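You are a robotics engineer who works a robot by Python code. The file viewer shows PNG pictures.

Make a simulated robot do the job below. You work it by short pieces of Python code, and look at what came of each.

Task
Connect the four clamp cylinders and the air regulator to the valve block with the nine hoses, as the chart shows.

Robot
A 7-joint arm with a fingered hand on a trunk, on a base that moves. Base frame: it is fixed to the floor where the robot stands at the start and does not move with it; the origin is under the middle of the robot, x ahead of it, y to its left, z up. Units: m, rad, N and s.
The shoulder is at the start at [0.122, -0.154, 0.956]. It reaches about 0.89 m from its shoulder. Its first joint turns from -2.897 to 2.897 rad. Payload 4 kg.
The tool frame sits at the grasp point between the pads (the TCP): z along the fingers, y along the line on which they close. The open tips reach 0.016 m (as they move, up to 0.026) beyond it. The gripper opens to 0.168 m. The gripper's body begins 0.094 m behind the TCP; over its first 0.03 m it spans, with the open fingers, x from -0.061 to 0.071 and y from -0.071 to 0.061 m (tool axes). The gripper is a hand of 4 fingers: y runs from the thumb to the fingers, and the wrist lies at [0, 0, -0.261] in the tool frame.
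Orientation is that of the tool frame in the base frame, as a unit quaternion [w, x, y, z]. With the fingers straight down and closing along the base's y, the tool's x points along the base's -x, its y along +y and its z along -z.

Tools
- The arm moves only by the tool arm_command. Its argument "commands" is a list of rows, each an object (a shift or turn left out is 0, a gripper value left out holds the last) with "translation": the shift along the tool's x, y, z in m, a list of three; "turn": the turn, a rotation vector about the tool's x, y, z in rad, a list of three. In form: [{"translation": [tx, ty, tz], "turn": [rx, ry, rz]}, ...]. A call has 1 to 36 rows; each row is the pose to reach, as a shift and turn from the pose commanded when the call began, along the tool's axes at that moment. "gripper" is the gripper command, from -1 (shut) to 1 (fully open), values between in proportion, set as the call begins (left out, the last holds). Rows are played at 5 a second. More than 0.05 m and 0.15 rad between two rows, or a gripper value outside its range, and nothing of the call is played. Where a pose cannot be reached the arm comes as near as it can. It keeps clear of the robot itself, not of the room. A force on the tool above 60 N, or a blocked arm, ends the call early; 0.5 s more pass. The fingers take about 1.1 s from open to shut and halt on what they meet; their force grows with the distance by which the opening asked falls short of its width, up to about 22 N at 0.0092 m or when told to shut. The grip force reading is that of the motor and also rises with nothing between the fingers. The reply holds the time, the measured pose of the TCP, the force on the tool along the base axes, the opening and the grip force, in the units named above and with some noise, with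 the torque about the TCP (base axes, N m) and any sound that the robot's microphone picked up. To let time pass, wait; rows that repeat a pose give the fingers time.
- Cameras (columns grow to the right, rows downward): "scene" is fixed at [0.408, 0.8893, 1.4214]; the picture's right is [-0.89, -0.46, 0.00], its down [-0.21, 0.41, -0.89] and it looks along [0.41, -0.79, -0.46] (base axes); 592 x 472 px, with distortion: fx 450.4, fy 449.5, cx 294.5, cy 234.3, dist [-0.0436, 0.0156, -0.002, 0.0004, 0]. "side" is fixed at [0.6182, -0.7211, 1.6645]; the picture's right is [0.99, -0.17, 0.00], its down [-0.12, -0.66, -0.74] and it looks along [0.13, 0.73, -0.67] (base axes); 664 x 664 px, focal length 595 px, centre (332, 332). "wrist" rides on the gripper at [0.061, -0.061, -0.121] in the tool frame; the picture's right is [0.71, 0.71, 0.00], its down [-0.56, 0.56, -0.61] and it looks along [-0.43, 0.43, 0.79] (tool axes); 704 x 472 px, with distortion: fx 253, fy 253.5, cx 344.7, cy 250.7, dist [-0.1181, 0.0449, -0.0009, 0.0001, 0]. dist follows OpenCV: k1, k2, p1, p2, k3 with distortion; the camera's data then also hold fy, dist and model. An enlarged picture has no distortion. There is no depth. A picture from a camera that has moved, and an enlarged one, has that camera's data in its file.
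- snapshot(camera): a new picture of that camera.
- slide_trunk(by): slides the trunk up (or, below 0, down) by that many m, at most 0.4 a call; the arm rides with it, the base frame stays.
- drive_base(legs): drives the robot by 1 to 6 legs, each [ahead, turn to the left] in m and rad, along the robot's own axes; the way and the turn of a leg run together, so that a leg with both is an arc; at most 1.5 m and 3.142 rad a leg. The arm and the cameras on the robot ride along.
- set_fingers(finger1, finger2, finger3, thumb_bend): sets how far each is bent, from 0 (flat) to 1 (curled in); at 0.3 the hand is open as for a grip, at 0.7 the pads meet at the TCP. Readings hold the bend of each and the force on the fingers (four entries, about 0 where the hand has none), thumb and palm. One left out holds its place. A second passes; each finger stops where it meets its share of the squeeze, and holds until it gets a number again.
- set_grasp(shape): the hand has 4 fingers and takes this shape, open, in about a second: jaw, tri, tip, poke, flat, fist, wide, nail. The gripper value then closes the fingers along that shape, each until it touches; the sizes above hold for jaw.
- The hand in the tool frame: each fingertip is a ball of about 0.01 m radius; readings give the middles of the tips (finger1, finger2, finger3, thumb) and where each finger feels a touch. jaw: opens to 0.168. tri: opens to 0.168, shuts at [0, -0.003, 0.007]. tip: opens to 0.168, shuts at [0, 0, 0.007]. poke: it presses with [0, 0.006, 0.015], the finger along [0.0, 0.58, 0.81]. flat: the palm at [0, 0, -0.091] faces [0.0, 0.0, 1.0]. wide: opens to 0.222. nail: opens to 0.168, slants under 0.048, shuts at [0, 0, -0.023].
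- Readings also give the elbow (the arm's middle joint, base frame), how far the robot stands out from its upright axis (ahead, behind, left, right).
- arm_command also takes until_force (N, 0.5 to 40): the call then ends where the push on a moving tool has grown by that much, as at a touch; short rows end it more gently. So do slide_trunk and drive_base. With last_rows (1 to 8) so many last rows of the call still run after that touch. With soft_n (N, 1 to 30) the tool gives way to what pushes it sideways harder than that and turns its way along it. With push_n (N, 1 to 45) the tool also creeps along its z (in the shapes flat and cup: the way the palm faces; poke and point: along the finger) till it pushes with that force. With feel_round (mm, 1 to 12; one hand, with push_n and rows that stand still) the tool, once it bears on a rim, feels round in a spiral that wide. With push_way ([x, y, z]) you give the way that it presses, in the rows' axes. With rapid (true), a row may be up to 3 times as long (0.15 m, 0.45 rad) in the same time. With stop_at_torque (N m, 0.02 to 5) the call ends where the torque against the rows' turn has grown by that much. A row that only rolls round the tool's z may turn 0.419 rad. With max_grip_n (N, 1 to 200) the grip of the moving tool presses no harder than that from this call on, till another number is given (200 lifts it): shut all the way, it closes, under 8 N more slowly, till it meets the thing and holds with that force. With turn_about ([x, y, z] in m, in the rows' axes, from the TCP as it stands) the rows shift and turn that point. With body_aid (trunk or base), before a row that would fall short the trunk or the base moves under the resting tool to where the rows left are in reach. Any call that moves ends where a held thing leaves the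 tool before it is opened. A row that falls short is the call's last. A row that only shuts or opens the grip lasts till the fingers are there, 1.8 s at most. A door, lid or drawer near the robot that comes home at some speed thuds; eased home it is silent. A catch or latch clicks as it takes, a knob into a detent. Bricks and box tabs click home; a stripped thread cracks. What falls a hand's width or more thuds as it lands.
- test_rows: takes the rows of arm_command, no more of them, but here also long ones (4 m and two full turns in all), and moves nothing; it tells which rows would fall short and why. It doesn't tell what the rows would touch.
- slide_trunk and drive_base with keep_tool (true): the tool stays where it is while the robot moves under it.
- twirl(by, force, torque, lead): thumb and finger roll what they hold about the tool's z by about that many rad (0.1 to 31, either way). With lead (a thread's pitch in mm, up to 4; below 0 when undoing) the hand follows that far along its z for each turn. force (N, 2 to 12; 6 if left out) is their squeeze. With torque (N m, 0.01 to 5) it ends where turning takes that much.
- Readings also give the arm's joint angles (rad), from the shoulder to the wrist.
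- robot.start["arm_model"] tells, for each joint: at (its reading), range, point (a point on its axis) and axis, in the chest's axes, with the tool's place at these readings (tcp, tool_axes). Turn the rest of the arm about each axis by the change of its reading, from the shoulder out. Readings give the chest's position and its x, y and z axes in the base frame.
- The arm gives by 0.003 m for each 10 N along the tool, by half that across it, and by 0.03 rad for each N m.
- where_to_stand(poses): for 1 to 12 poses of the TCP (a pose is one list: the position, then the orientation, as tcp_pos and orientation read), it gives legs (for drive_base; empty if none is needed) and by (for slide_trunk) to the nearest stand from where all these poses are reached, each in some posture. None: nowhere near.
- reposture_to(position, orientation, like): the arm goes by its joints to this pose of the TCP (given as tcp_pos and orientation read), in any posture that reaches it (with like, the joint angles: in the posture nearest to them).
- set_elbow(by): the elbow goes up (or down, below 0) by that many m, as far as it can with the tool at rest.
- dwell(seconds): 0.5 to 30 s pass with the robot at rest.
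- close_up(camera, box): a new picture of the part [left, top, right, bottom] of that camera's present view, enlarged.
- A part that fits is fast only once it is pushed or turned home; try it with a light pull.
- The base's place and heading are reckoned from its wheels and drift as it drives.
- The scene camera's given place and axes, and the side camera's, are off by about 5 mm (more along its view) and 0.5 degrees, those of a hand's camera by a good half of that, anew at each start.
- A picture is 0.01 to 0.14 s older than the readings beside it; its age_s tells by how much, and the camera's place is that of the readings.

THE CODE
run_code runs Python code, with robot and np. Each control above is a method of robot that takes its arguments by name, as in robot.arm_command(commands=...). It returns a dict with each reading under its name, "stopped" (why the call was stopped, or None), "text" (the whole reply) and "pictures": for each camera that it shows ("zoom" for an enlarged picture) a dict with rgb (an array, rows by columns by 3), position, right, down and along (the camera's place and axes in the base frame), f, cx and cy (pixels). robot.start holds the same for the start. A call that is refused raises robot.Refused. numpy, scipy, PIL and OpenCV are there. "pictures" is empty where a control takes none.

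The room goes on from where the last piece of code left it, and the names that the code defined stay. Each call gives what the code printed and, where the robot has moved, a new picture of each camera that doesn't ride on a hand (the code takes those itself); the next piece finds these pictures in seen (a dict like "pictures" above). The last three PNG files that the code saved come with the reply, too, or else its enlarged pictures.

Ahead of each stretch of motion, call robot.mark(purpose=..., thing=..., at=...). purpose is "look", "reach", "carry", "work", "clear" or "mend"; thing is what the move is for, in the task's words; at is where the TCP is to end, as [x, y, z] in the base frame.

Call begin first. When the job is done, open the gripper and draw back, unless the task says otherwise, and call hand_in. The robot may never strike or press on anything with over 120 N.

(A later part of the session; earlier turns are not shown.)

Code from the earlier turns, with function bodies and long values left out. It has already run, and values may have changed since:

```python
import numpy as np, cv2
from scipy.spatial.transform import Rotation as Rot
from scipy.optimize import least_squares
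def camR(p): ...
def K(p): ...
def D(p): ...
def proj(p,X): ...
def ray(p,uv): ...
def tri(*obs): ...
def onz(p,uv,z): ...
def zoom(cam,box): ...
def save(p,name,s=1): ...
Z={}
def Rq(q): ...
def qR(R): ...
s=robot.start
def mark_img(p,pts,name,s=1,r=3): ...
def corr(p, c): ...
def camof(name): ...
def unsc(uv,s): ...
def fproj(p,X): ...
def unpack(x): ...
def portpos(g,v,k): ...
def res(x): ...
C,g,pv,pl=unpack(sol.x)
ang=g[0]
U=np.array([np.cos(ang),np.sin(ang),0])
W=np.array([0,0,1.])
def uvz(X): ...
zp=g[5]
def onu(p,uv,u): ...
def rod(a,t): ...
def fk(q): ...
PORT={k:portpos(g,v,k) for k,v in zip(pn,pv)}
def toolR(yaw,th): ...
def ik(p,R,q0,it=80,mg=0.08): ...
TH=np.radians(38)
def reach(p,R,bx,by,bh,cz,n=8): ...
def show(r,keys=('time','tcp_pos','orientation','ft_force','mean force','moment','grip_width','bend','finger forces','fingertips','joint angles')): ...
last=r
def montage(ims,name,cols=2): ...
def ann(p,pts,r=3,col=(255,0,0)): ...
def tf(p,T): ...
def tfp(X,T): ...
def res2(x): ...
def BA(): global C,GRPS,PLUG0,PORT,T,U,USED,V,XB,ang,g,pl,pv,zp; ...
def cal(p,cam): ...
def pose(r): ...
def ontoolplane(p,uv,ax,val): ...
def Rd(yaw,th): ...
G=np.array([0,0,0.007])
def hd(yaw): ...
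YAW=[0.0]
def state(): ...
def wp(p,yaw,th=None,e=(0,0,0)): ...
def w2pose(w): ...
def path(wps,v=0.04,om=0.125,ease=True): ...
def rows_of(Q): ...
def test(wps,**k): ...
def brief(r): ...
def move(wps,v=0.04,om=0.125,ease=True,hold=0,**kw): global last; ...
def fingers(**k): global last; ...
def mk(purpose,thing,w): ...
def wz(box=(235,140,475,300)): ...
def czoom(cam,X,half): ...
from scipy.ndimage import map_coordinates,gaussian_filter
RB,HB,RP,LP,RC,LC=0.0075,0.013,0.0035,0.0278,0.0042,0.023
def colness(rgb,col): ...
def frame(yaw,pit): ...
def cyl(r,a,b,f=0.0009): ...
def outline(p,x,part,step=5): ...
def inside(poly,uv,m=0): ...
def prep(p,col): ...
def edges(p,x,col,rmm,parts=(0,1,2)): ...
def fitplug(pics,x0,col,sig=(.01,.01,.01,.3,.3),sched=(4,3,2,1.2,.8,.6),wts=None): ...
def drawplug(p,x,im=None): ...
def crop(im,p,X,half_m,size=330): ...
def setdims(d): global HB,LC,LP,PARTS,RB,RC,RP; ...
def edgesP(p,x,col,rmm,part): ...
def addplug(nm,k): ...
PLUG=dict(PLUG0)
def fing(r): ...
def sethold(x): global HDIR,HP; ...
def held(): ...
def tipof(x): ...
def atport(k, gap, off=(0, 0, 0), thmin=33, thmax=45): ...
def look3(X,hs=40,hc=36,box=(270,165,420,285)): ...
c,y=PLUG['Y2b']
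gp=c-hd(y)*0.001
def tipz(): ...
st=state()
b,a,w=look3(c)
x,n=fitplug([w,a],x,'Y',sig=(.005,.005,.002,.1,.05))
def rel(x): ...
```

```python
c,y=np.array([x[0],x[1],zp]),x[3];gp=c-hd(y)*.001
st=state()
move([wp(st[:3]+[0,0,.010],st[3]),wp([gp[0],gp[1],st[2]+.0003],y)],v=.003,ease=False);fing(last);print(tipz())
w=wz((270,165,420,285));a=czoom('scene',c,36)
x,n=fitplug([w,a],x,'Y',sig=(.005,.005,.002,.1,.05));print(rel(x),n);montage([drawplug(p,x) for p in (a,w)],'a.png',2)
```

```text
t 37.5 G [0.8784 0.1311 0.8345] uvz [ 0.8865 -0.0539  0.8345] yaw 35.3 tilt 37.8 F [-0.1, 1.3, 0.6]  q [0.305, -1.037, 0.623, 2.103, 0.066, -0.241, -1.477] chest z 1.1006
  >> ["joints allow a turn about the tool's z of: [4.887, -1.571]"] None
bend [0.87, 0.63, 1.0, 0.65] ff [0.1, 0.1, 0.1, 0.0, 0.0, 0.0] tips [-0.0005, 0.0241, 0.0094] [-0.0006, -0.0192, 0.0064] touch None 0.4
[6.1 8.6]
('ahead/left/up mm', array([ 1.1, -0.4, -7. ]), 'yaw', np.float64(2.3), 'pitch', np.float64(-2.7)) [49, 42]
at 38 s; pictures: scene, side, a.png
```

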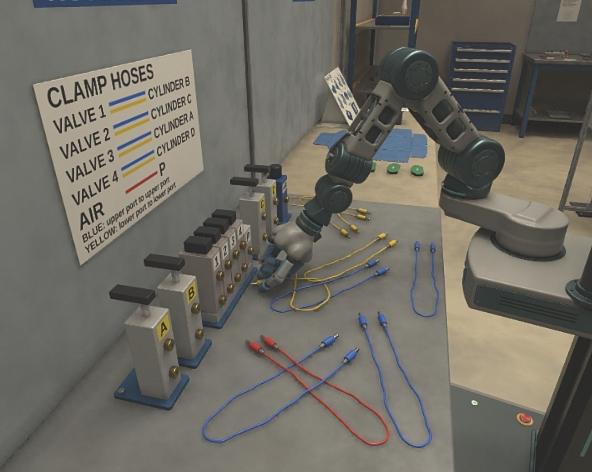

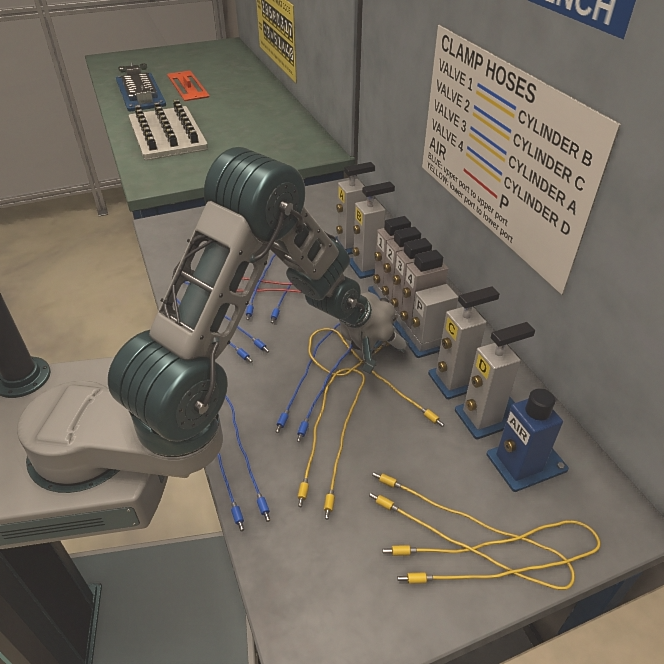

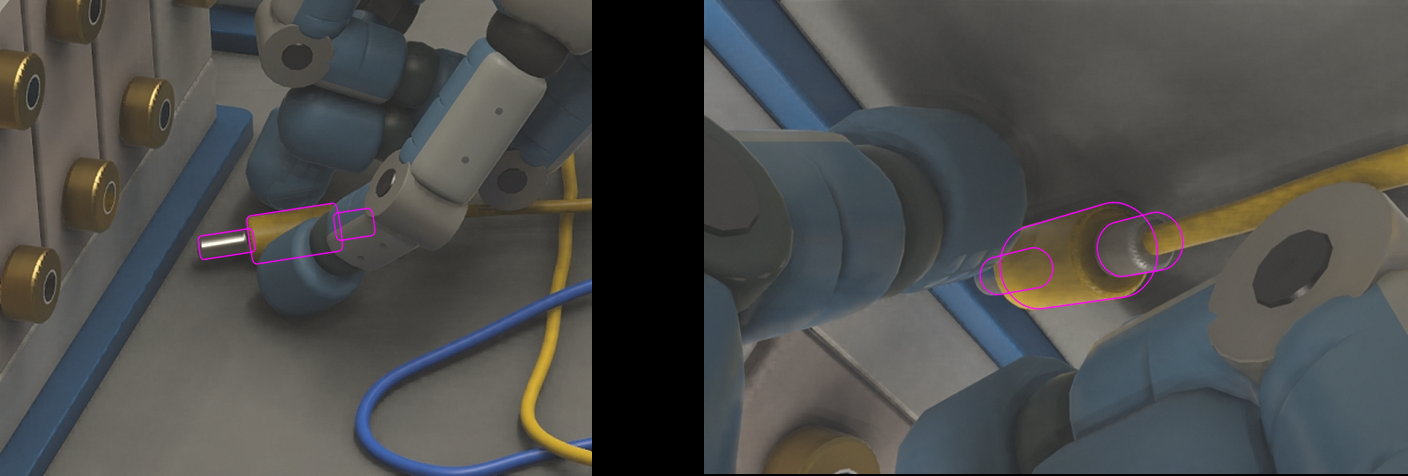

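```python
fingers(finger2=0.665,thumb_bend=0.665);print(tipz())
st=state();dz=(5.8-tipz().min())/1000;print(dz)
move([wp(st[:3]+[0,0,dz],st[3],st[4])],v=.005,ease=False);fing(last);print(tipz())
```

```text
bend [0.87, 0.66, 1.0, 0.66] ff [0.0, 0.0, 0.0, 0.0, 0.1, 0.0] tips [0.0, 0.0181, 0.0074] [0.0002, -0.0188, 0.007] touch None 0.1
[7.4 7.8]
-0.0016000000000000005
t 39.0 G [0.8797 0.1308 0.8323] uvz [ 0.8877 -0.0545  0.8323] yaw 35.4 tilt 37.8 F [0.5, 0.4, 1.1]  q [0.304, -1.035, 0.628, 2.101, 0.068, -0.246, -1.477] chest z 1.1006
  >> ['touch: [-, -, -, [0.006, -0.0189, 0.0181]]', "joints allow a turn about the tool's z of: [4.887, -1.571]"] None
bend [0.87, 0.66, 1.0, 0.66] ff [0.0, 0.1, 0.0, 0.0, 1.1, 0.1] tips [0.0, 0.0181, 0.0074] [0.0002, -0.0188, 0.007] touch [None, None, None, [0.006, -0.0189, 0.0181]] 0.4
[5.2 5.5]
at 39 s; pictures: scene, side
```

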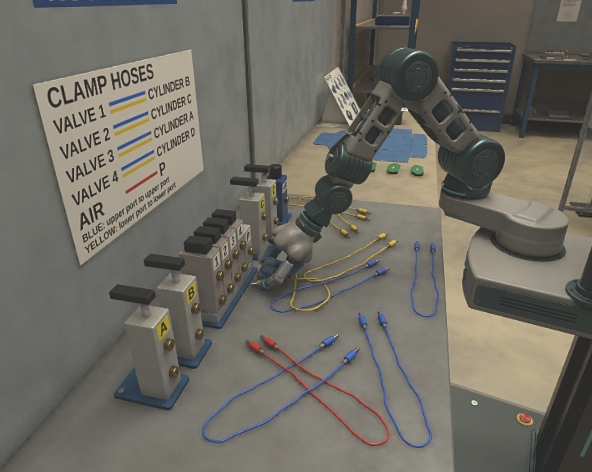

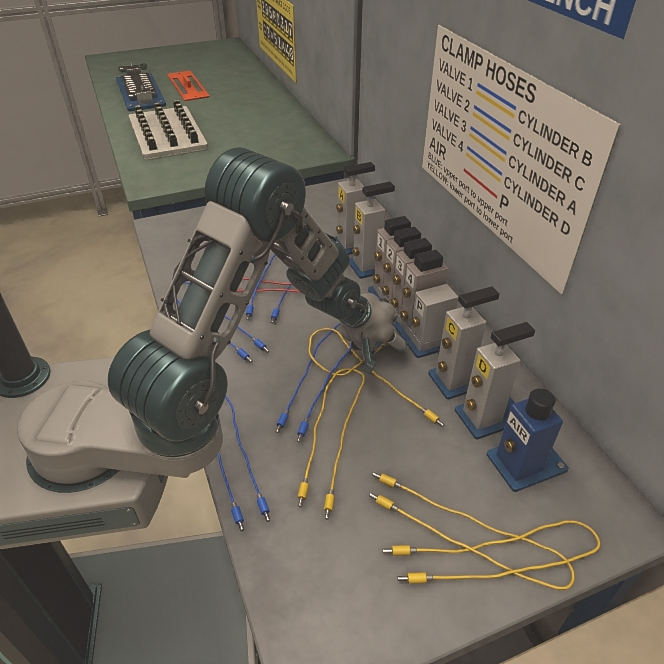

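```python
st=state();move([wp(st[:3]+[0,0,.0008],st[3],st[4])],v=.005,ease=False);fing(last);print(tipz())
fingers(finger2=0.70,thumb_bend=0.70);brief(last);print(tipz())
w=wz((270,165,420,285));a=czoom('scene',c,36)
x,n=fitplug([w,a],x,'Y',sig=(.005,.005,.002,.1,.05));print(rel(x),n);montage([drawplug(p,x) for p in (a,w)],'a.png',2)
```

```text
t 39.6 G [0.8792 0.1313 0.8328] uvz [ 0.8873 -0.0539  0.8328] yaw 35.3 tilt 37.9 F [-0.3, 0.4, -0.3]  q [0.309, -1.035, 0.627, 2.103, 0.058, -0.248, -1.478] chest z 1.1006
  >> ["joints allow a turn about the tool's z of: [4.887, -1.571]"] None
bend [0.87, 0.66, 1.0, 0.66] ff [0.1, 0.0, 0.0, 0.0, 0.0, 0.0] tips [-0.0002, 0.018, 0.006] [0.0009, -0.0166, 0.0054] touch None 0.0
[7.  6.7]
bend [0.87, 0.65, 1.0, 0.73] ff [0.1, 7.5, 0.0, 0.0, 4.2, 0.0] tips [0.0002, 0.0154, 0.0104] [-0.0003, -0.0072, 0.0057] touch [None, [0.004, 0.0132, 0.0155], None, [0.0016, -0.0015, 0.0096]] 5.9
t 40.9 G [0.8783 0.1306 0.8341] uvz [ 0.8863 -0.0544  0.8341] yaw 35.3 tilt 38.1 F [-0.7, -0.1, 3.0] [-0.42, -0.72, 1.85] q [0.311, -1.035, 0.623, 2.105, 0.056, -0.248, -1.48] chest z 1.1007
  >> ['touch: [-, [0.004, 0.0132, 0.0155], -, [0.0016, -0.0015, 0.0096]]'] None
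[4.6 8.5]
('ahead/left/up mm', array([ 2.8,  2.2, -8.1]), 'yaw', np.float64(-7.7), 'pitch', np.float64(0.3)) [50, 33]
at 41 s; pictures: scene, side, a.png
```

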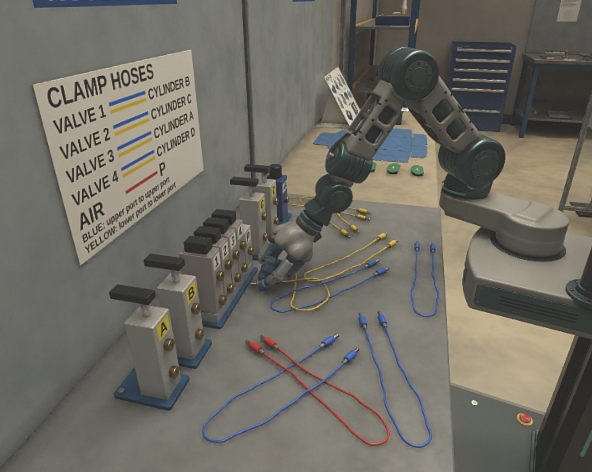

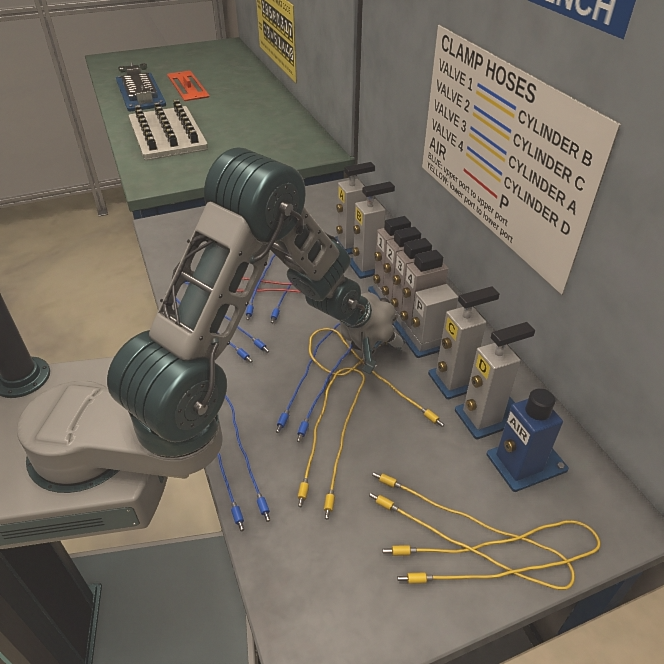

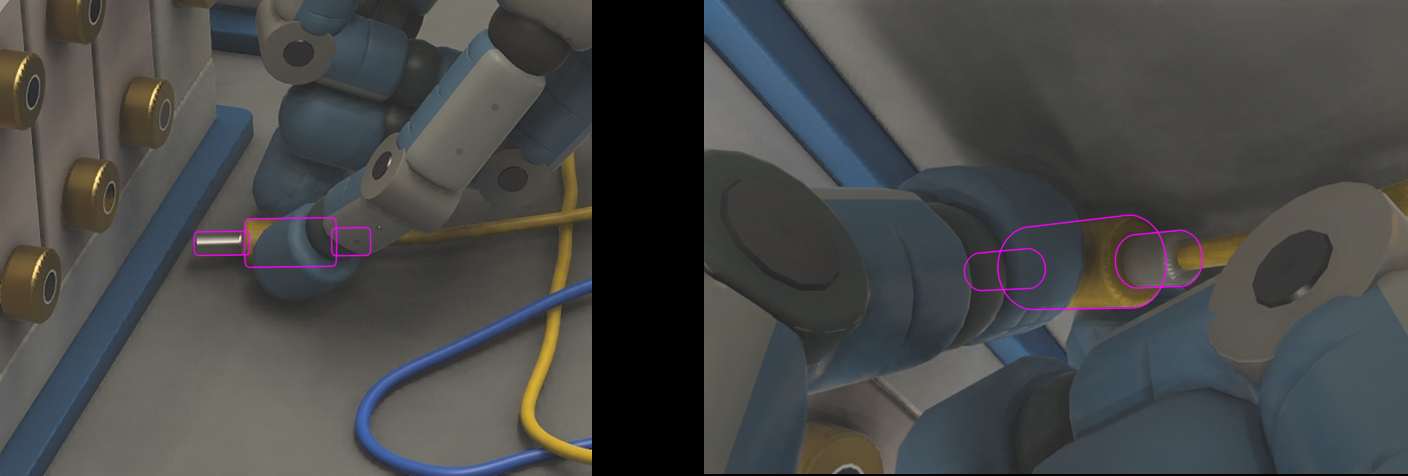

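```python
sethold(x);tgt=atport('4l',.012);st=state();mk('carry','yellow hose plug',tgt)
move([wp(st[:3]+[0,0,.025],st[3]),tgt],v=.018,om=.11);fing(last)
b,a,w=look3(tipof(held()))
x,n=fitplug([w,a,b],held(),'Y',sig=(.005,.005,.005,.2,.2));print(rel(x),n,'tip-port',uvz(tipof(x)-PORT['4l'])*1000)
def panel(pics,x,name='a.png',pts=None,half=.04):
    montage([crop(drawplug(p,x,ann(p,np.array(list(PORT.values())))),p,x[:3]+frame(x[3],x[4])[:,0]*.012,half*(.7 if p['position'][2]<1.2 else 1),440) for p in pics],name,3)
panel([b,a,w],x)
```

```text
t 41.9 G [0.8762 0.1328 0.853 ] uvz [ 0.8846 -0.0518  0.853 ] yaw 31.9 tilt 38.0 F [0.5, 1.0, -0.8]  q [0.269, -1.049, 0.55, 2.138, 0.134, -0.197, -1.379] chest z 1.1006
  >> ["joints allow a turn about the tool's z of: [4.712, -1.571]", 'stopped in row 4: the held thing left the tool; the commanded pose is now the measured one'] stopped in row 4: the held thing left the tool; the commanded pose is now the measured one
bend [0.87, 0.7, 1.0, 0.71] ff [0.0, 0.0, 0.1, 0.1, 0.0, 0.0] tips [0.0007, 0.0082, 0.0085] [0.0, -0.01, 0.0072] touch None 0.1
('ahead/left/up mm', array([ 8.3,  6.7, -7.1]), 'yaw', np.float64(-10.6), 'pitch', np.float64(-1.8)) [12, 11, 8] tip-port [ -2.4894   2.5268 -26.1936]
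at 42 s; pictures: scene, side, a.png
```

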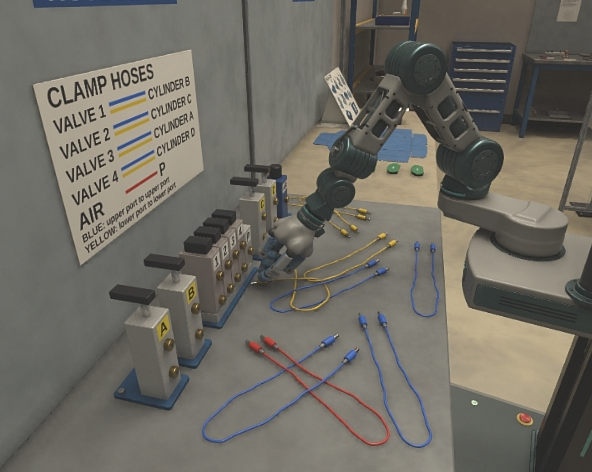

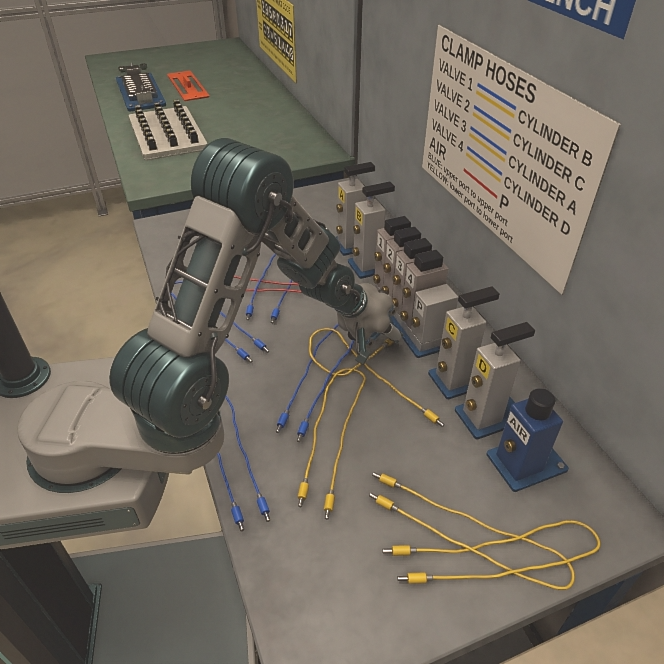

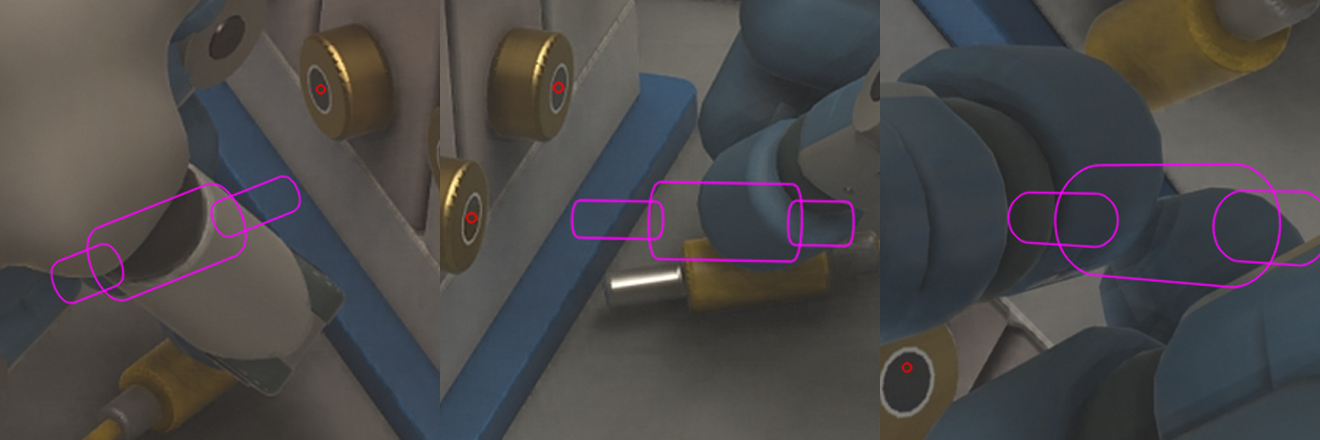

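```python
pc=cal(Z['ch2'],'scene');tp1=np.array([0.679,-0.4197,1.0535]);tR1=Rq([0.0,0.007,1.0,0.0])
# resample the picture onto the tool's x-z plane, 10 px per mm
xs_=np.arange(-.03,.06,.0001);zs_=np.arange(-.06,.025,.0001);XX,ZZ=np.meshgrid(xs_,zs_)
P=np.c_[XX.ravel(),0*XX.ravel(),ZZ.ravel()]@tR1.T+tp1;uv=fproj(pc,P).astype(np.float32)
im=cv2.remap(Z['ch2']['rgb'],uv[:,0].reshape(XX.shape),uv[:,1].reshape(XX.shape),cv2.INTER_CUBIC)
im=np.clip(im*1.5,0,255).astype(np.uint8)
for (px,pz),col in [((.0135,.0064),(255,0,0)),((.0135-.0062,.0094),(0,255,0)),((.0135,.0176),(255,255,0)),((.0508,-.0413),(255,0,0)),((.0192,-.0309),(255,0,0))]:
    cv2.circle(im,(int((px+.03)*1e4),int((pz+.06)*1e4)),5,col,2)
save(im,'a.png')
t=state()[:3]
p1=wz((285,185,385,275));save(np.clip(p1['rgb']*1.8,0,255).astype(np.uint8),'b.png')
p2=wz((300,260,420,350));save(np.clip(p2['rgb']*1.8,0,255).astype(np.uint8),'c.png')
```

```text
at 42 s; pictures: a.png, b.png, c.png
```

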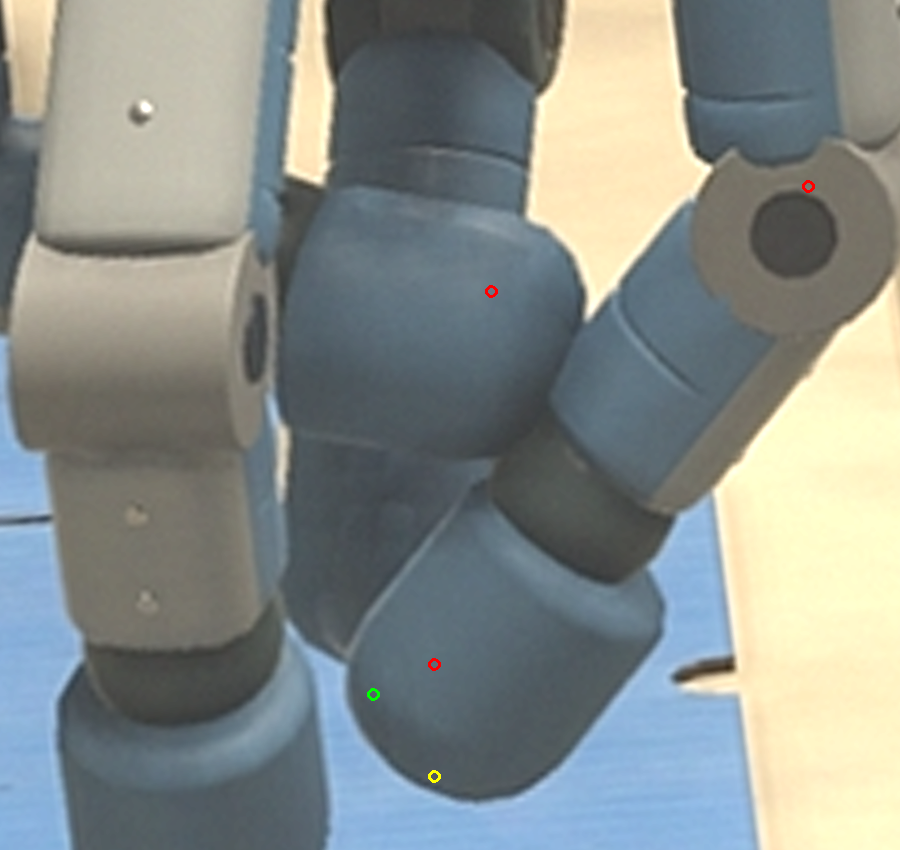

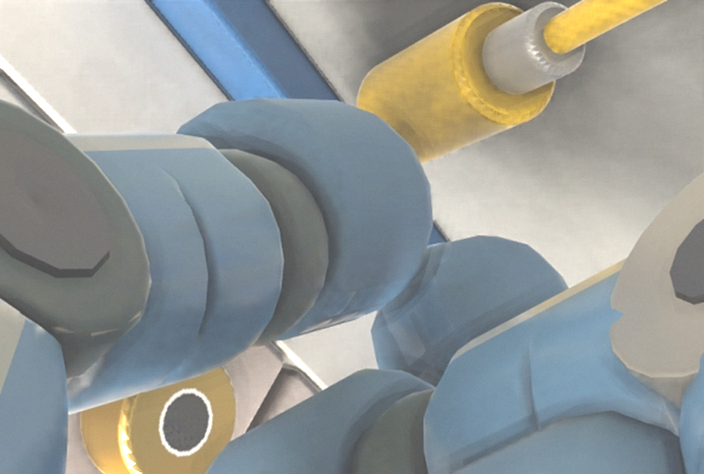

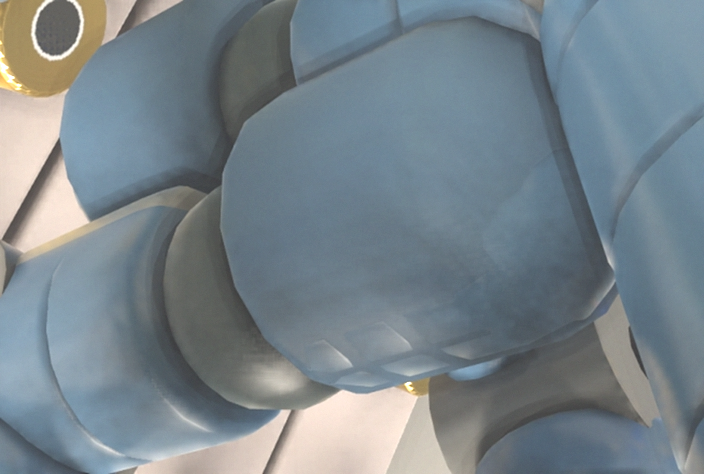

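```python
def state():
    p,R=pose(last);y=np.arctan2(-R[1,0],-R[0,0]);y+=2*np.pi*np.round((YAW[0]-y)/2/np.pi)
    th=np.arcsin(-R[2,0]);e=Rot.from_matrix(Rd(y,th).T@R).as_rotvec()
    return np.r_[p+R@G,y,th,e]
def brief(r):
    st=state();print('t',r['time'],'G uvz',uvz(st[:3]),'yaw/tilt/roll',np.degrees(st[3:6]).round(1),'F',r['ft_force'],r.get('mean force',''),'q',np.round(r['joint angles'],2))
    ex=[l for l in r['text'].split('\n') if l.split(':')[0] not in s and l.split(':')[0] not in('mean force','touch') and not l.startswith('joints allow')]
    if ex or r['stopped']: print('  >>',ex or r['stopped'])
def findplug(k,c0,y0,pics,rad=.02,dy=.5):
    # coarse search on the bench by colour, then the outline fit
    col=k[0];best=[]
    for p in pics: prep(p,col)
    Lp=np.array([[a,b,0] for a in(-.009,0,.009) for b in(-.004,0,.004)]);Lo=np.array([[a,b,0] for a in(-.008,0,.008) for b in(-.013,.013)]+[[.021,0,0],[.026,0,0]])
    gx=np.arange(-rad,rad+1e-6,.002)
    for yy in y0+np.arange(-dy,dy+1e-6,.125):
        Cc=np.array([[c0[0]+a,c0[1]+b,zp] for a in gx for b in gx]);F=frame(yy,0);sc=np.zeros(len(Cc))
        for p in pics:
            for L,wg in((Lp,1),(Lo,-1)):
                uv=fproj(p,(Cc[:,None]+(L@F.T)[None]).reshape(-1,3));v=map_coordinates(p['_c'],[uv[:,1],uv[:,0]],order=1,mode='constant')
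                sc+=wg*np.clip((v-.25)/.3,0,1).reshape(len(Cc),-1).mean(1)
        i=np.argmax(sc);best.append((sc[i],np.r_[Cc[i],yy,0]))
    best.sort(key=lambda t:-t[0]);res=[fitplug(pics,b[1],col,sig=(.005,.005,.0007,.2,.02)) for b in best[:3]]
    return max(res,key=lambda t:sum(t[1]))
c=x[:3].copy();c[2]=zp
b,a=czoom('side',c,40),czoom('scene',c,36);w=wz((290,130,440,250))
x,n=findplug('Y2b',c,x[3],[a,w,b]);print(uvz(x[:3]),np.degrees(x[3:]),n);panel([b,a,w],x)
```

```text
[ 0.8893 -0.0559  0.8277] [36.9646 -2.484 ] [47, 65, 1]
at 42 s; pictures: a.png
```

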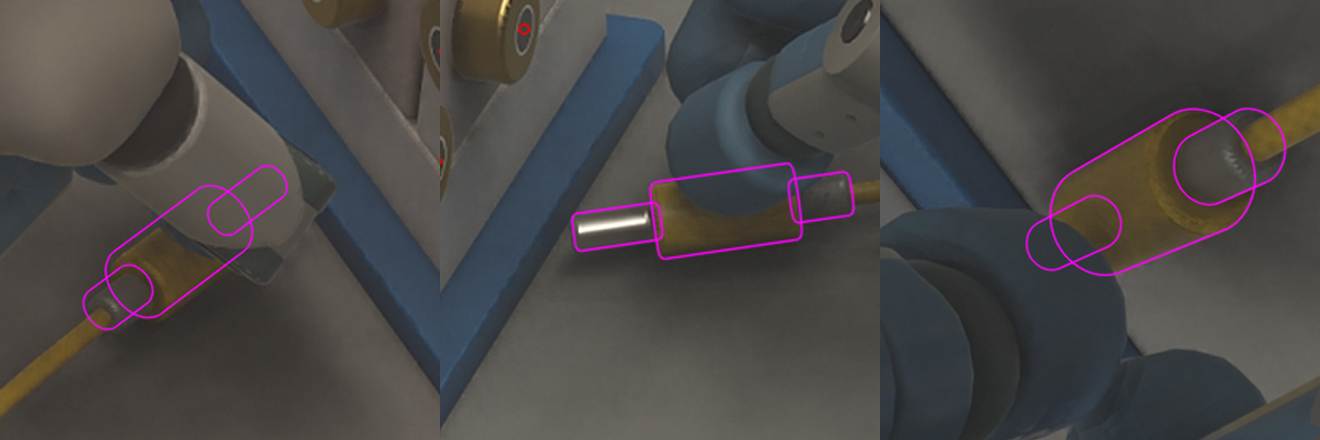

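```python
ZT=0.8197
def place(P,yaw,phi,M,th=None):
    w=wp([0,0,0],yaw,th,(phi,0,0));R=w2pose(w)[1];w[:3]=np.array(P)+R@(G-np.array(M));return w
def tipsmid():
    t=np.array(last['fingertips']);d=t[1]-t[3];M=(t[1]+t[3])/2;M[0]=0;return M,np.arctan2(-d[2],d[1]),np.linalg.norm(d)
c,y=np.array([x[0],x[1],zp]),x[3];gp=c-hd(y)*.002
mk('mend','yellow hose plug',wp(gp,y))
fingers(finger2=0.745,thumb_bend=0.595);print(last['fingertips'],tipsmid())
M,phi,sep=tipsmid();phi=np.radians(13)
move([place([gp[0],gp[1],zp+.03],y,phi,M),place([gp[0],gp[1],zp+.0095],y,phi,M)],v=.012,om=.1);fing(last);print(tipz(),tipsmid())
b,a=czoom('side',c,40),czoom('scene',c,36);w=wz((270,165,420,285))
x,n=fitplug([a,w],x,'Y',sig=(.005,.005,.001,.2,.02));print(uvz(x[:3]),np.degrees(x[3:]),n);panel([b,a,w],x)
def relm(x):
    tp,tR=pose(last);M=tp+tR@tipsmid()[0];st=state();d=hd(st[3]);l=np.cross(W,d);e=x[:3]-M
    return 'plug from tips ahead/left/up',np.round([e@d*1e3,e@l*1e3,e[2]*1e3],1),'yaw/pitch',np.degrees([(x[3]-st[3]+np.pi)%(2*np.pi)-np.pi,x[4]]).round(1)
print(relm(x))
```

```text
bend [0.87, 0.74, 1.0, 0.59] ff [0.0, 0.0, 0.0, 0.0, 0.0, 0.0] tips [-0.0003, 0.0017, 0.001] [-0.0001, -0.0326, 0.0072] touch None 0.0
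[[-0.016, 0.0003, -0.0257], [-0.0003, 0.0017, 0.001], [0.0227, -0.0001, -0.0543], [-0.0001, -0.0326, 0.0072]] (array([ 0.    , -0.0154,  0.0041]), np.float64(0.1788270695653152), np.float64(0.03485641978172744))
t 44.4 G uvz [ 0.8863 -0.0433  0.8313] yaw/tilt/roll [37.  37.8 13.2] F [0.4, -0.5, 0.1]  q [ 0.12 -1.08  0.65  2.13  0.41 -0.21 -1.23]
bend [0.87, 0.74, 1.0, 0.59] ff [0.0, 0.0, 0.1, 0.0, 0.0, 0.1] tips [-0.0003, 0.0017, 0.001] [-0.0001, -0.0326, 0.0072] touch None 0.1
[ 9.1 10.4] (array([ 0.    , -0.0154,  0.0041]), np.float64(0.1788270695653152), np.float64(0.03485641978172744))
[ 0.8893 -0.0556  0.8277] [37.1356 -2.0531] [37, 90]
('plug from tips ahead/left/up', array([ 1.5,  2. , -8.6]), 'yaw/pitch', array([ 0.1, -2.1]))
at 44 s; pictures: scene, side, a.png
```

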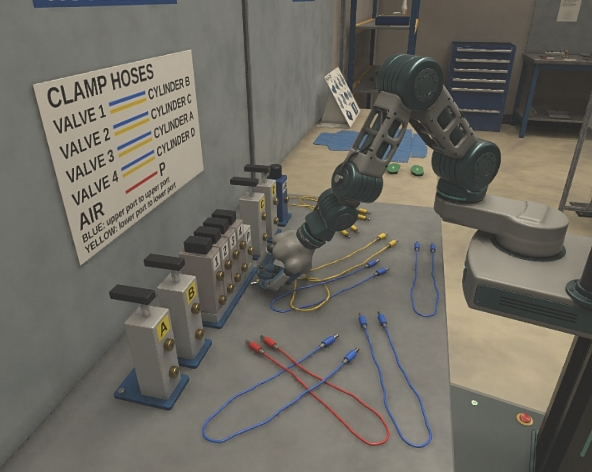

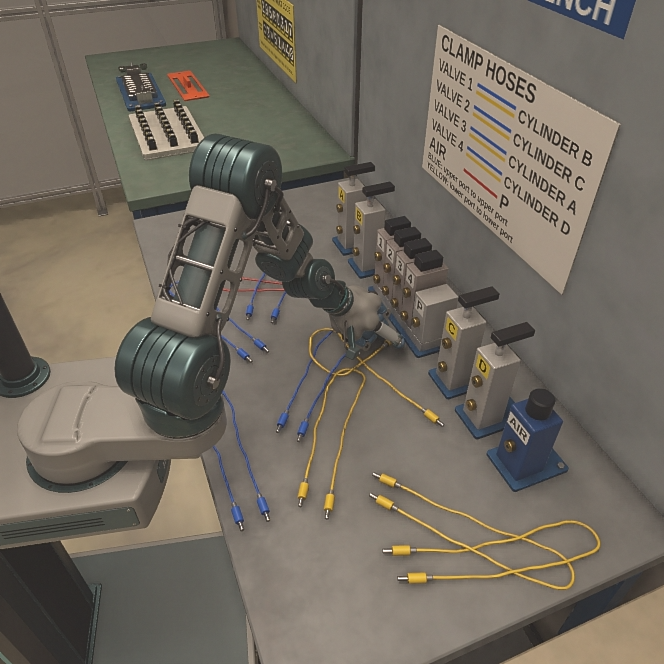

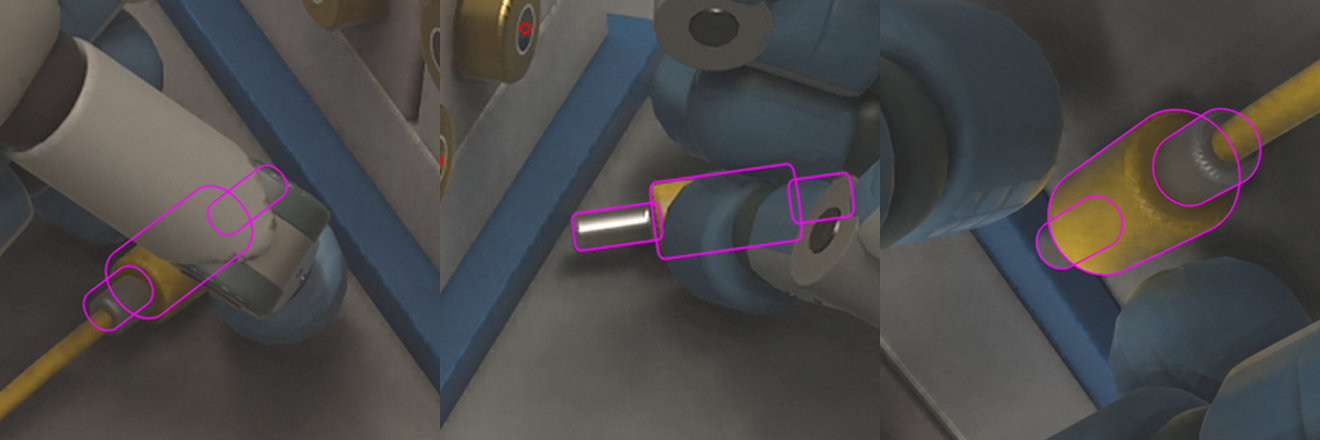

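```python
def nudge(d,**kw):
    st=state();st[:3]+=d;return move([st],**{**dict(v=.005,ease=False),**kw})
nudge(np.cross(W,hd(y))*.0012+[0,0,-.0037],v=.002);fing(last);print(tipz())
fingers(finger2=0.80,thumb_bend=0.668);brief(last);print(tipz(),tipsmid())
b,a=czoom('side',c,40),czoom('scene',c,36);w=wz((270,165,420,285))
x,n=fitplug([a,w],x,'Y',sig=(.005,.005,.001,.2,.05));print(relm(x),n);panel([b,a,w],x)
```

```text
t 45.3 G uvz [ 0.8872 -0.0414  0.8275] yaw/tilt/roll [37.2 38.1 13.3] F [0.4, 0.5, -0.5]  q [ 0.12 -1.08  0.67  2.12  0.42 -0.22 -1.22]
bend [0.87, 0.74, 1.0, 0.59] ff [0.0, 0.1, 0.0, 0.1, 0.1, 0.0] tips [-0.0003, 0.0017, 0.001] [-0.0001, -0.0326, 0.0072] touch None 0.1
[5.3 6.6]
bend [0.87, 0.75, 1.0, 0.67] ff [0.1, 13.4, 0.0, 0.0, 15.2, 0.0] tips [0.0, 0.0016, -0.0023] [0.0, -0.02, 0.0088] touch [None, [0.0025, -0.0012, 0.0091], None, [0.0018, -0.0141, 0.0091]] 14.4
t 46.5 G uvz [ 0.8876 -0.0413  0.8301] yaw/tilt/roll [37.1 38.3 13.4] F [0.2, -2.0, 4.8] [0.19, -0.7, 2.13] q [ 0.12 -1.08  0.66  2.12  0.42 -0.21 -1.22]
[10.1  5.6] (array([ 0.    , -0.0092,  0.0033]), np.float64(0.47469688308017494), np.float64(0.02428518066640642))
('plug from tips ahead/left/up', array([-0.1, -1.1, -8.4]), 'yaw/pitch', array([-3.3, -4. ])) [25, 37]
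at 47 s; pictures: scene, side, a.png
```

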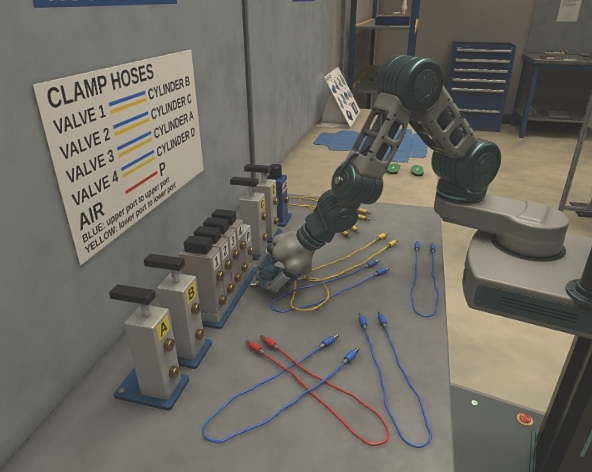

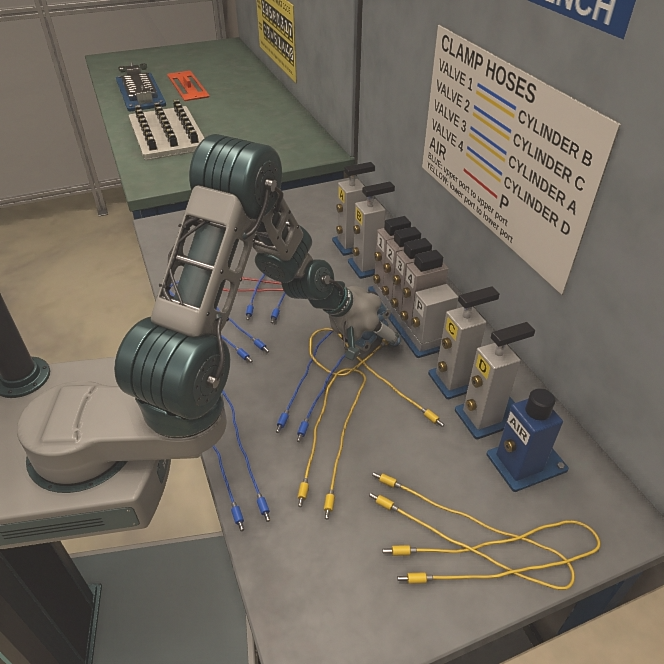

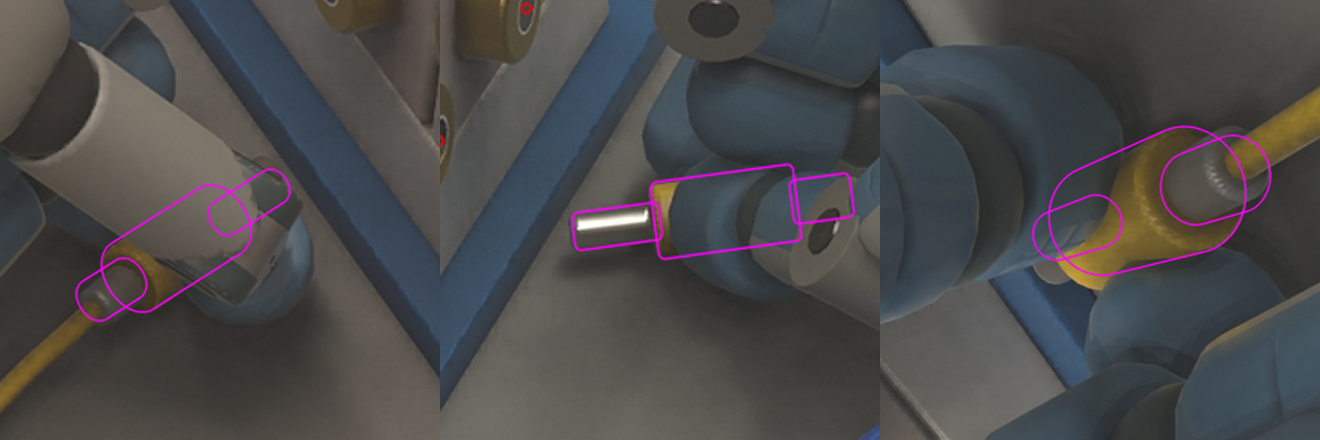

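```python
def handspheres():
    tp,tR=pose(last);S=[]
    for t,e in zip(last['fingertips'],[(1,0),(0,1),(-1,0),(0,-1)]):
        e=np.array([e[0],e[1],0.]);r=np.dot(t,e);Dv=np.array([r-.045,t[2]+.097]);L1,L2=.0563,.0604;d2=Dv@Dv
        mid=np.arccos(np.clip((d2-L1*L1-L2*L2)/(2*L1*L2),-1,1));pr=np.arctan2(Dv[0],Dv[1])+np.arctan2(L2*np.sin(mid),L1+L2*np.cos(mid))
        B=e*.045-W*.097;Kn=B+L1*(e*np.sin(pr)+W*np.cos(pr));ax=e*np.sin(pr-mid)+W*np.cos(pr-mid);dors=e*np.cos(pr-mid)-W*np.sin(pr-mid);Tt=Kn+L2*ax
        S+=[(Tt-ax*.002+dors*.003,.0118),(Tt-ax*.011+dors*.002,.0135),(Kn,.0135)]+[(Kn+ax*a,.0105) for a in(.012,.022,.032)]+[(B+(Kn-B)*a,.0125) for a in(0,.2,.4,.6,.8)]+[(e*.038-W*.112,.026)]
    S+=[(-W*.125,.048),(-W*.17,.042),(-W*.21,.045),(-W*.26,.058)]
    return np.array([tp+tR@c for c,r in S]),np.array([r for c,r in S])
def visible(p,X):
    if '_sph' not in p: return np.ones(len(X),bool)
    Cc,rr=p['_sph'];o=p['position'];d=X-o;L=np.linalg.norm(d,axis=1);d=d/L[:,None];t=d@(Cc-o).T
    d2=((Cc-o)**2).sum(1)[None]-t**2;return ~((d2<rr**2)&(t<L[:,None]-.002)&(t>.03)).any(1)
_edges0=edges
def edges(p,x,col,rmm,parts=(0,1,2)):
    e=_edges0(p,x,col,rmm,parts)
    if e is None or not len(e[0]): return e
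    ok=visible(p,e[0]@frame(x[3],x[4]).T+x[:3]);return [a[ok] for a in e[:4]]+[e[4]]
def look3(X,hs=40,hc=36,box=(265,160,425,290)):
    ps=[czoom('side',X,hs),czoom('scene',X,hc),wz(box)];S=handspheres()
    for p in ps:p['_sph']=S
    return ps
def fitheld(ps,x0,col,wide=True):
    res=[]
    for dy,dp in ([(0,0),(.17,0),(-.17,0),(0,.17),(0,-.17)] if wide else [(0,0)]):
        res.append(fitplug(ps,x0+[0,0,0,dy,dp],col,sig=(.004,.004,.004,.25,.25),sched=(3,2,1.4,1,.7,.5)))
    return max(res,key=lambda t:sum(t[1]))
def chord():
    t=last.get('touch');return None if not t or t[1] is None or t[3] is None else round(np.linalg.norm(np.subtract(t[1],t[3]))*1e3,1)
ps=look3(c);x,n=fitheld(ps,x,'Y');print(relm(x),n,chord());sethold(x)
def atport(k,gap,off=(0,0,0),phi=None,thmin=33,thmax=46):
    phi=state()[5] if phi is None else phi;Rx=rod(np.array([1.,0,0]),phi)
    v=least_squares(lambda v:Rd(v[0],v[1])@Rx@HDIR-U,[ang,TH]).x;v[1]=np.clip(v[1],np.radians(thmin),np.radians(thmax));R=Rd(*v)@Rx
    tip=PORT[k]-U*gap+np.array(off);tcp=tip-R@(HP+HDIR*LP);return wp(tcp+R@G,v[0],v[1],(phi,0,0))
tgt=atport('4l',.012);st=state();mk('carry','yellow hose plug',tgt);up=st.copy();up[:3]+=W*.025-U*.006
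move([up,tgt],v=.016,om=.11);fing(last);print(chord())
ps=look3(tipof(held()));x,n=fitheld(ps,held(),'Y');print(relm(x),n,'tip-port',uvz(tipof(x)-PORT['4l'])*1000,'moved',(x-held())*1000);panel(ps,x)
```

```text
('plug from tips ahead/left/up', array([-0.1, -0.4, -7.8]), 'yaw/pitch', array([ 0.7, -0.4])) [25, 23, 46] 12.9
t 48.4 G uvz [ 0.8837 -0.0319  0.8728] yaw/tilt/roll [11.5 38.1 13. ] F [-0.4, -0.3, -0.2]  q [-0.1  -1.    0.62  1.99  0.68  0.22 -0.85]
bend [0.87, 0.74, 1.0, 0.67] ff [0.0, 12.9, 0.0, 0.0, 11.5, 0.0] tips [0.0006, 0.0039, 0.0] [-0.0001, -0.0181, 0.008] touch [None, [0.0022, 0.0007, 0.0077], None, [0.0024, -0.0107, 0.0087]] 12.6
11.4
('plug from tips ahead/left/up', array([ 1.3,  0.4, -8.4]), 'yaw/pitch', array([-3.4,  4.8])) [34, 24, 50] tip-port [-10.2365   1.1774  -0.8301] moved [  1.5698   3.0549  -1.4682 -75.9487  95.9242]
at 48 s; pictures: scene, side, a.png
```

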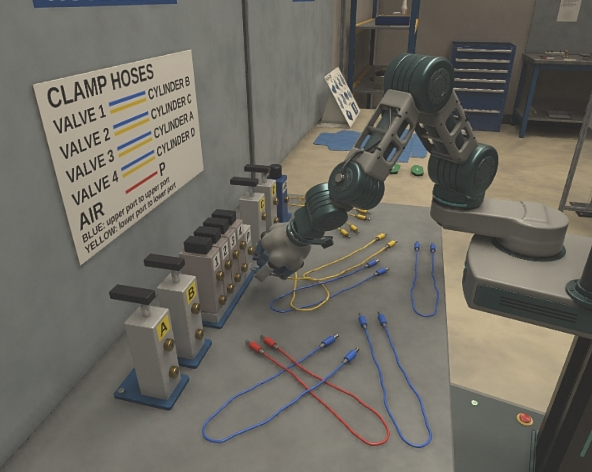

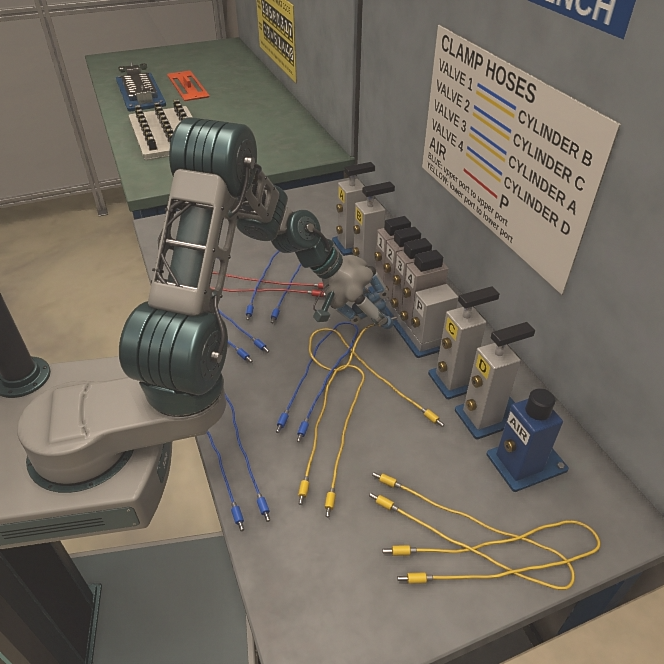

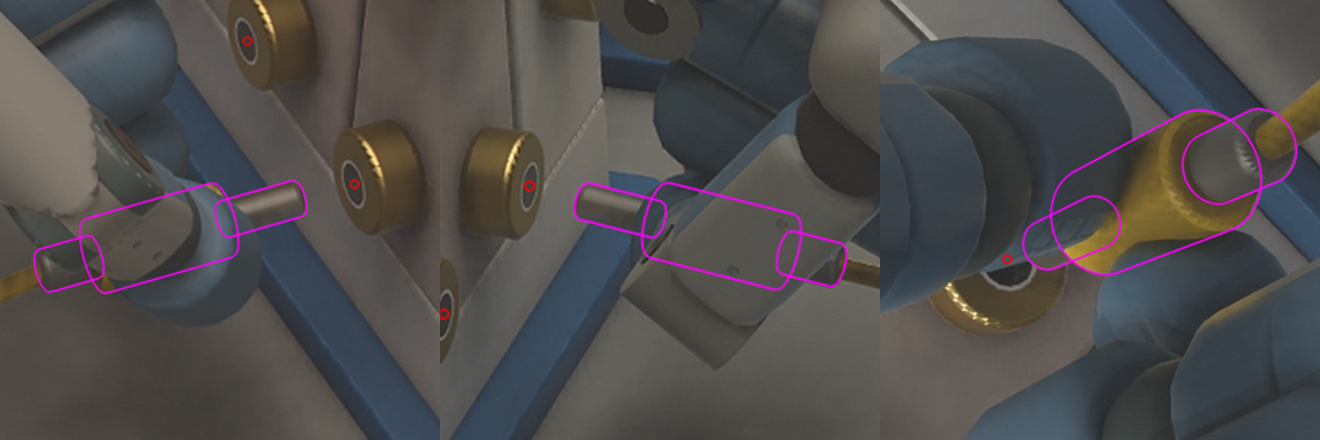

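```python
def play(Q,**kw):
    global last
    last=robot.arm_command(commands=rows_of(Q),**kw);YAW[0]=Q[-1][3];brief(last);return last
sethold(x);mk('work','yellow hose plug',atport('4l',-.015))
play([atport('4l',gp_) for gp_ in(.007,.004,.001,-.003,-.007,-.011,-.014,-.017)],until_force=10.);fing(last);print(chord())
ps=look3(tipof(held()));x,n=fitheld(ps,held(),'Y');print(relm(x),n,'tip-port',uvz(tipof(x)-PORT['4l'])*1000,'moved',(x-held())*1000);panel(ps,x)
```

```text
t 50.9 G uvz [ 0.9041 -0.036   0.8755] yaw/tilt/roll [15.2 33.  13.3] F [-1.3, -1.2, 0.8]  q [-0.08 -0.92  0.62  1.88  0.58  0.3  -1.05]
  >> ["stopped in row 8: the force on the tool changed by as much as was asked; the commanded pose now lies on the row's line, as far along as the tool got"]
bend [0.87, 0.73, 1.0, 0.67] ff [0.0, 13.7, 0.0, 0.0, 11.6, 0.1] tips [0.0006, 0.0039, 0.0] [0.0008, -0.0157, 0.007] touch [None, [0.0027, 0.0018, 0.0092], None, [0.0019, -0.0099, 0.0091]] 12.3
11.7
('plug from tips ahead/left/up', array([ 2.4, -1.2, -9.2]), 'yaw/pitch', array([-9.3,  7.8])) [17, 16, 43] tip-port [11.55   -4.2813  2.8557] moved [   1.7359    0.1789   -0.5863 -100.547   140.2965]
at 51 s; pictures: scene, side, a.png
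```

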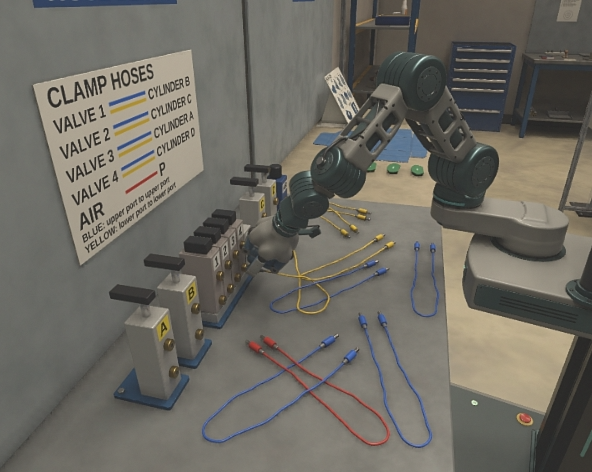

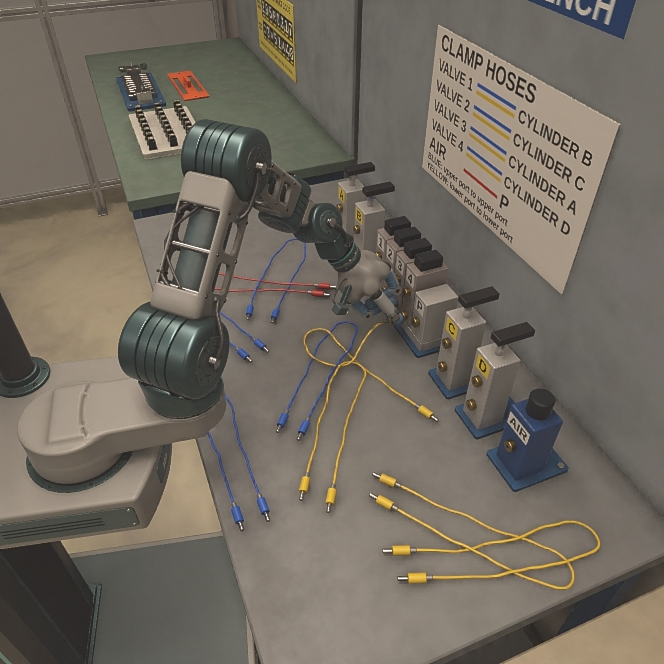

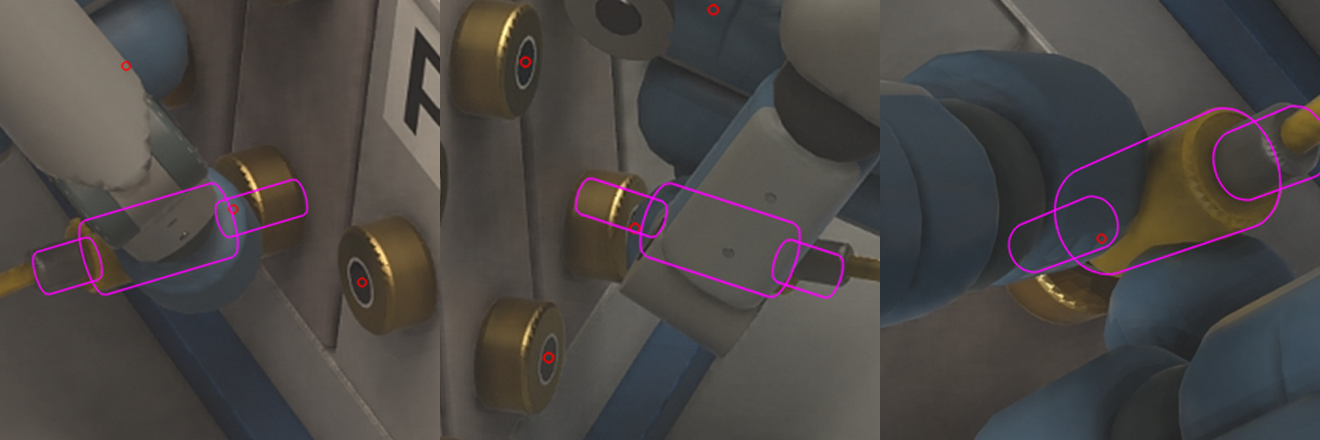

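```python
def clearance(S=None):
    Cc,rr=S or handspheres();q=np.array([uvz(c_) for c_ in Cc]);out=[]
    for k,P in PORT.items():
        p=uvz(P);du=np.maximum(p[0]-q[:,0],0);dr=np.maximum(np.hypot(q[:,1]-p[1],q[:,2]-p[2])-.01,0);d=np.hypot(du,dr)-rr;i=np.argmin(d)
        if d[i]<.006: out.append((k,int(i//12),int(i%12),round(d[i]*1e3,1)))
    d=g[1]+.0105-q[:,0]-rr;i=np.argmin(d);out.append(('face',int(i//12),int(i%12),round(d[i]*1e3,1)));return out
print(clearance())
def depth(ps,k,col,g0):
    # how far the plug's body stands from the mouth, plug taken along the port's axis
    res=[fitplug(ps,np.r_[PORT[k]-U*(HB+gg),ang,0],col,sig=(.002,.002,.0007,.05,.05),sched=(2,1.4,1,.7,.5)) for gg in g0]
    return max(res,key=lambda t:sum(t[1]))
x,n=depth(ps,'4l','Y',(.004,.006,.008));print(uvz(tipof(x)-PORT['4l'])*1000,np.degrees([x[3]-ang,x[4]]),n)
a2=czoom('scene',PORT['4l']+[0,0,.03],40);b2=czoom('side',PORT['4l']+[0,0,.03],45)
montage([drawplug(p,x) for p in(a2,b2)],'a.png')
```

```text
[('4u', 2, 2, np.float64(-0.1)), ('face', 2, 2, np.float64(8.7))]
[ 9.6167 -0.5934  0.0463] [0.9266 0.2108] [22, 4, 48]
at 51 s; pictures: a.png
```

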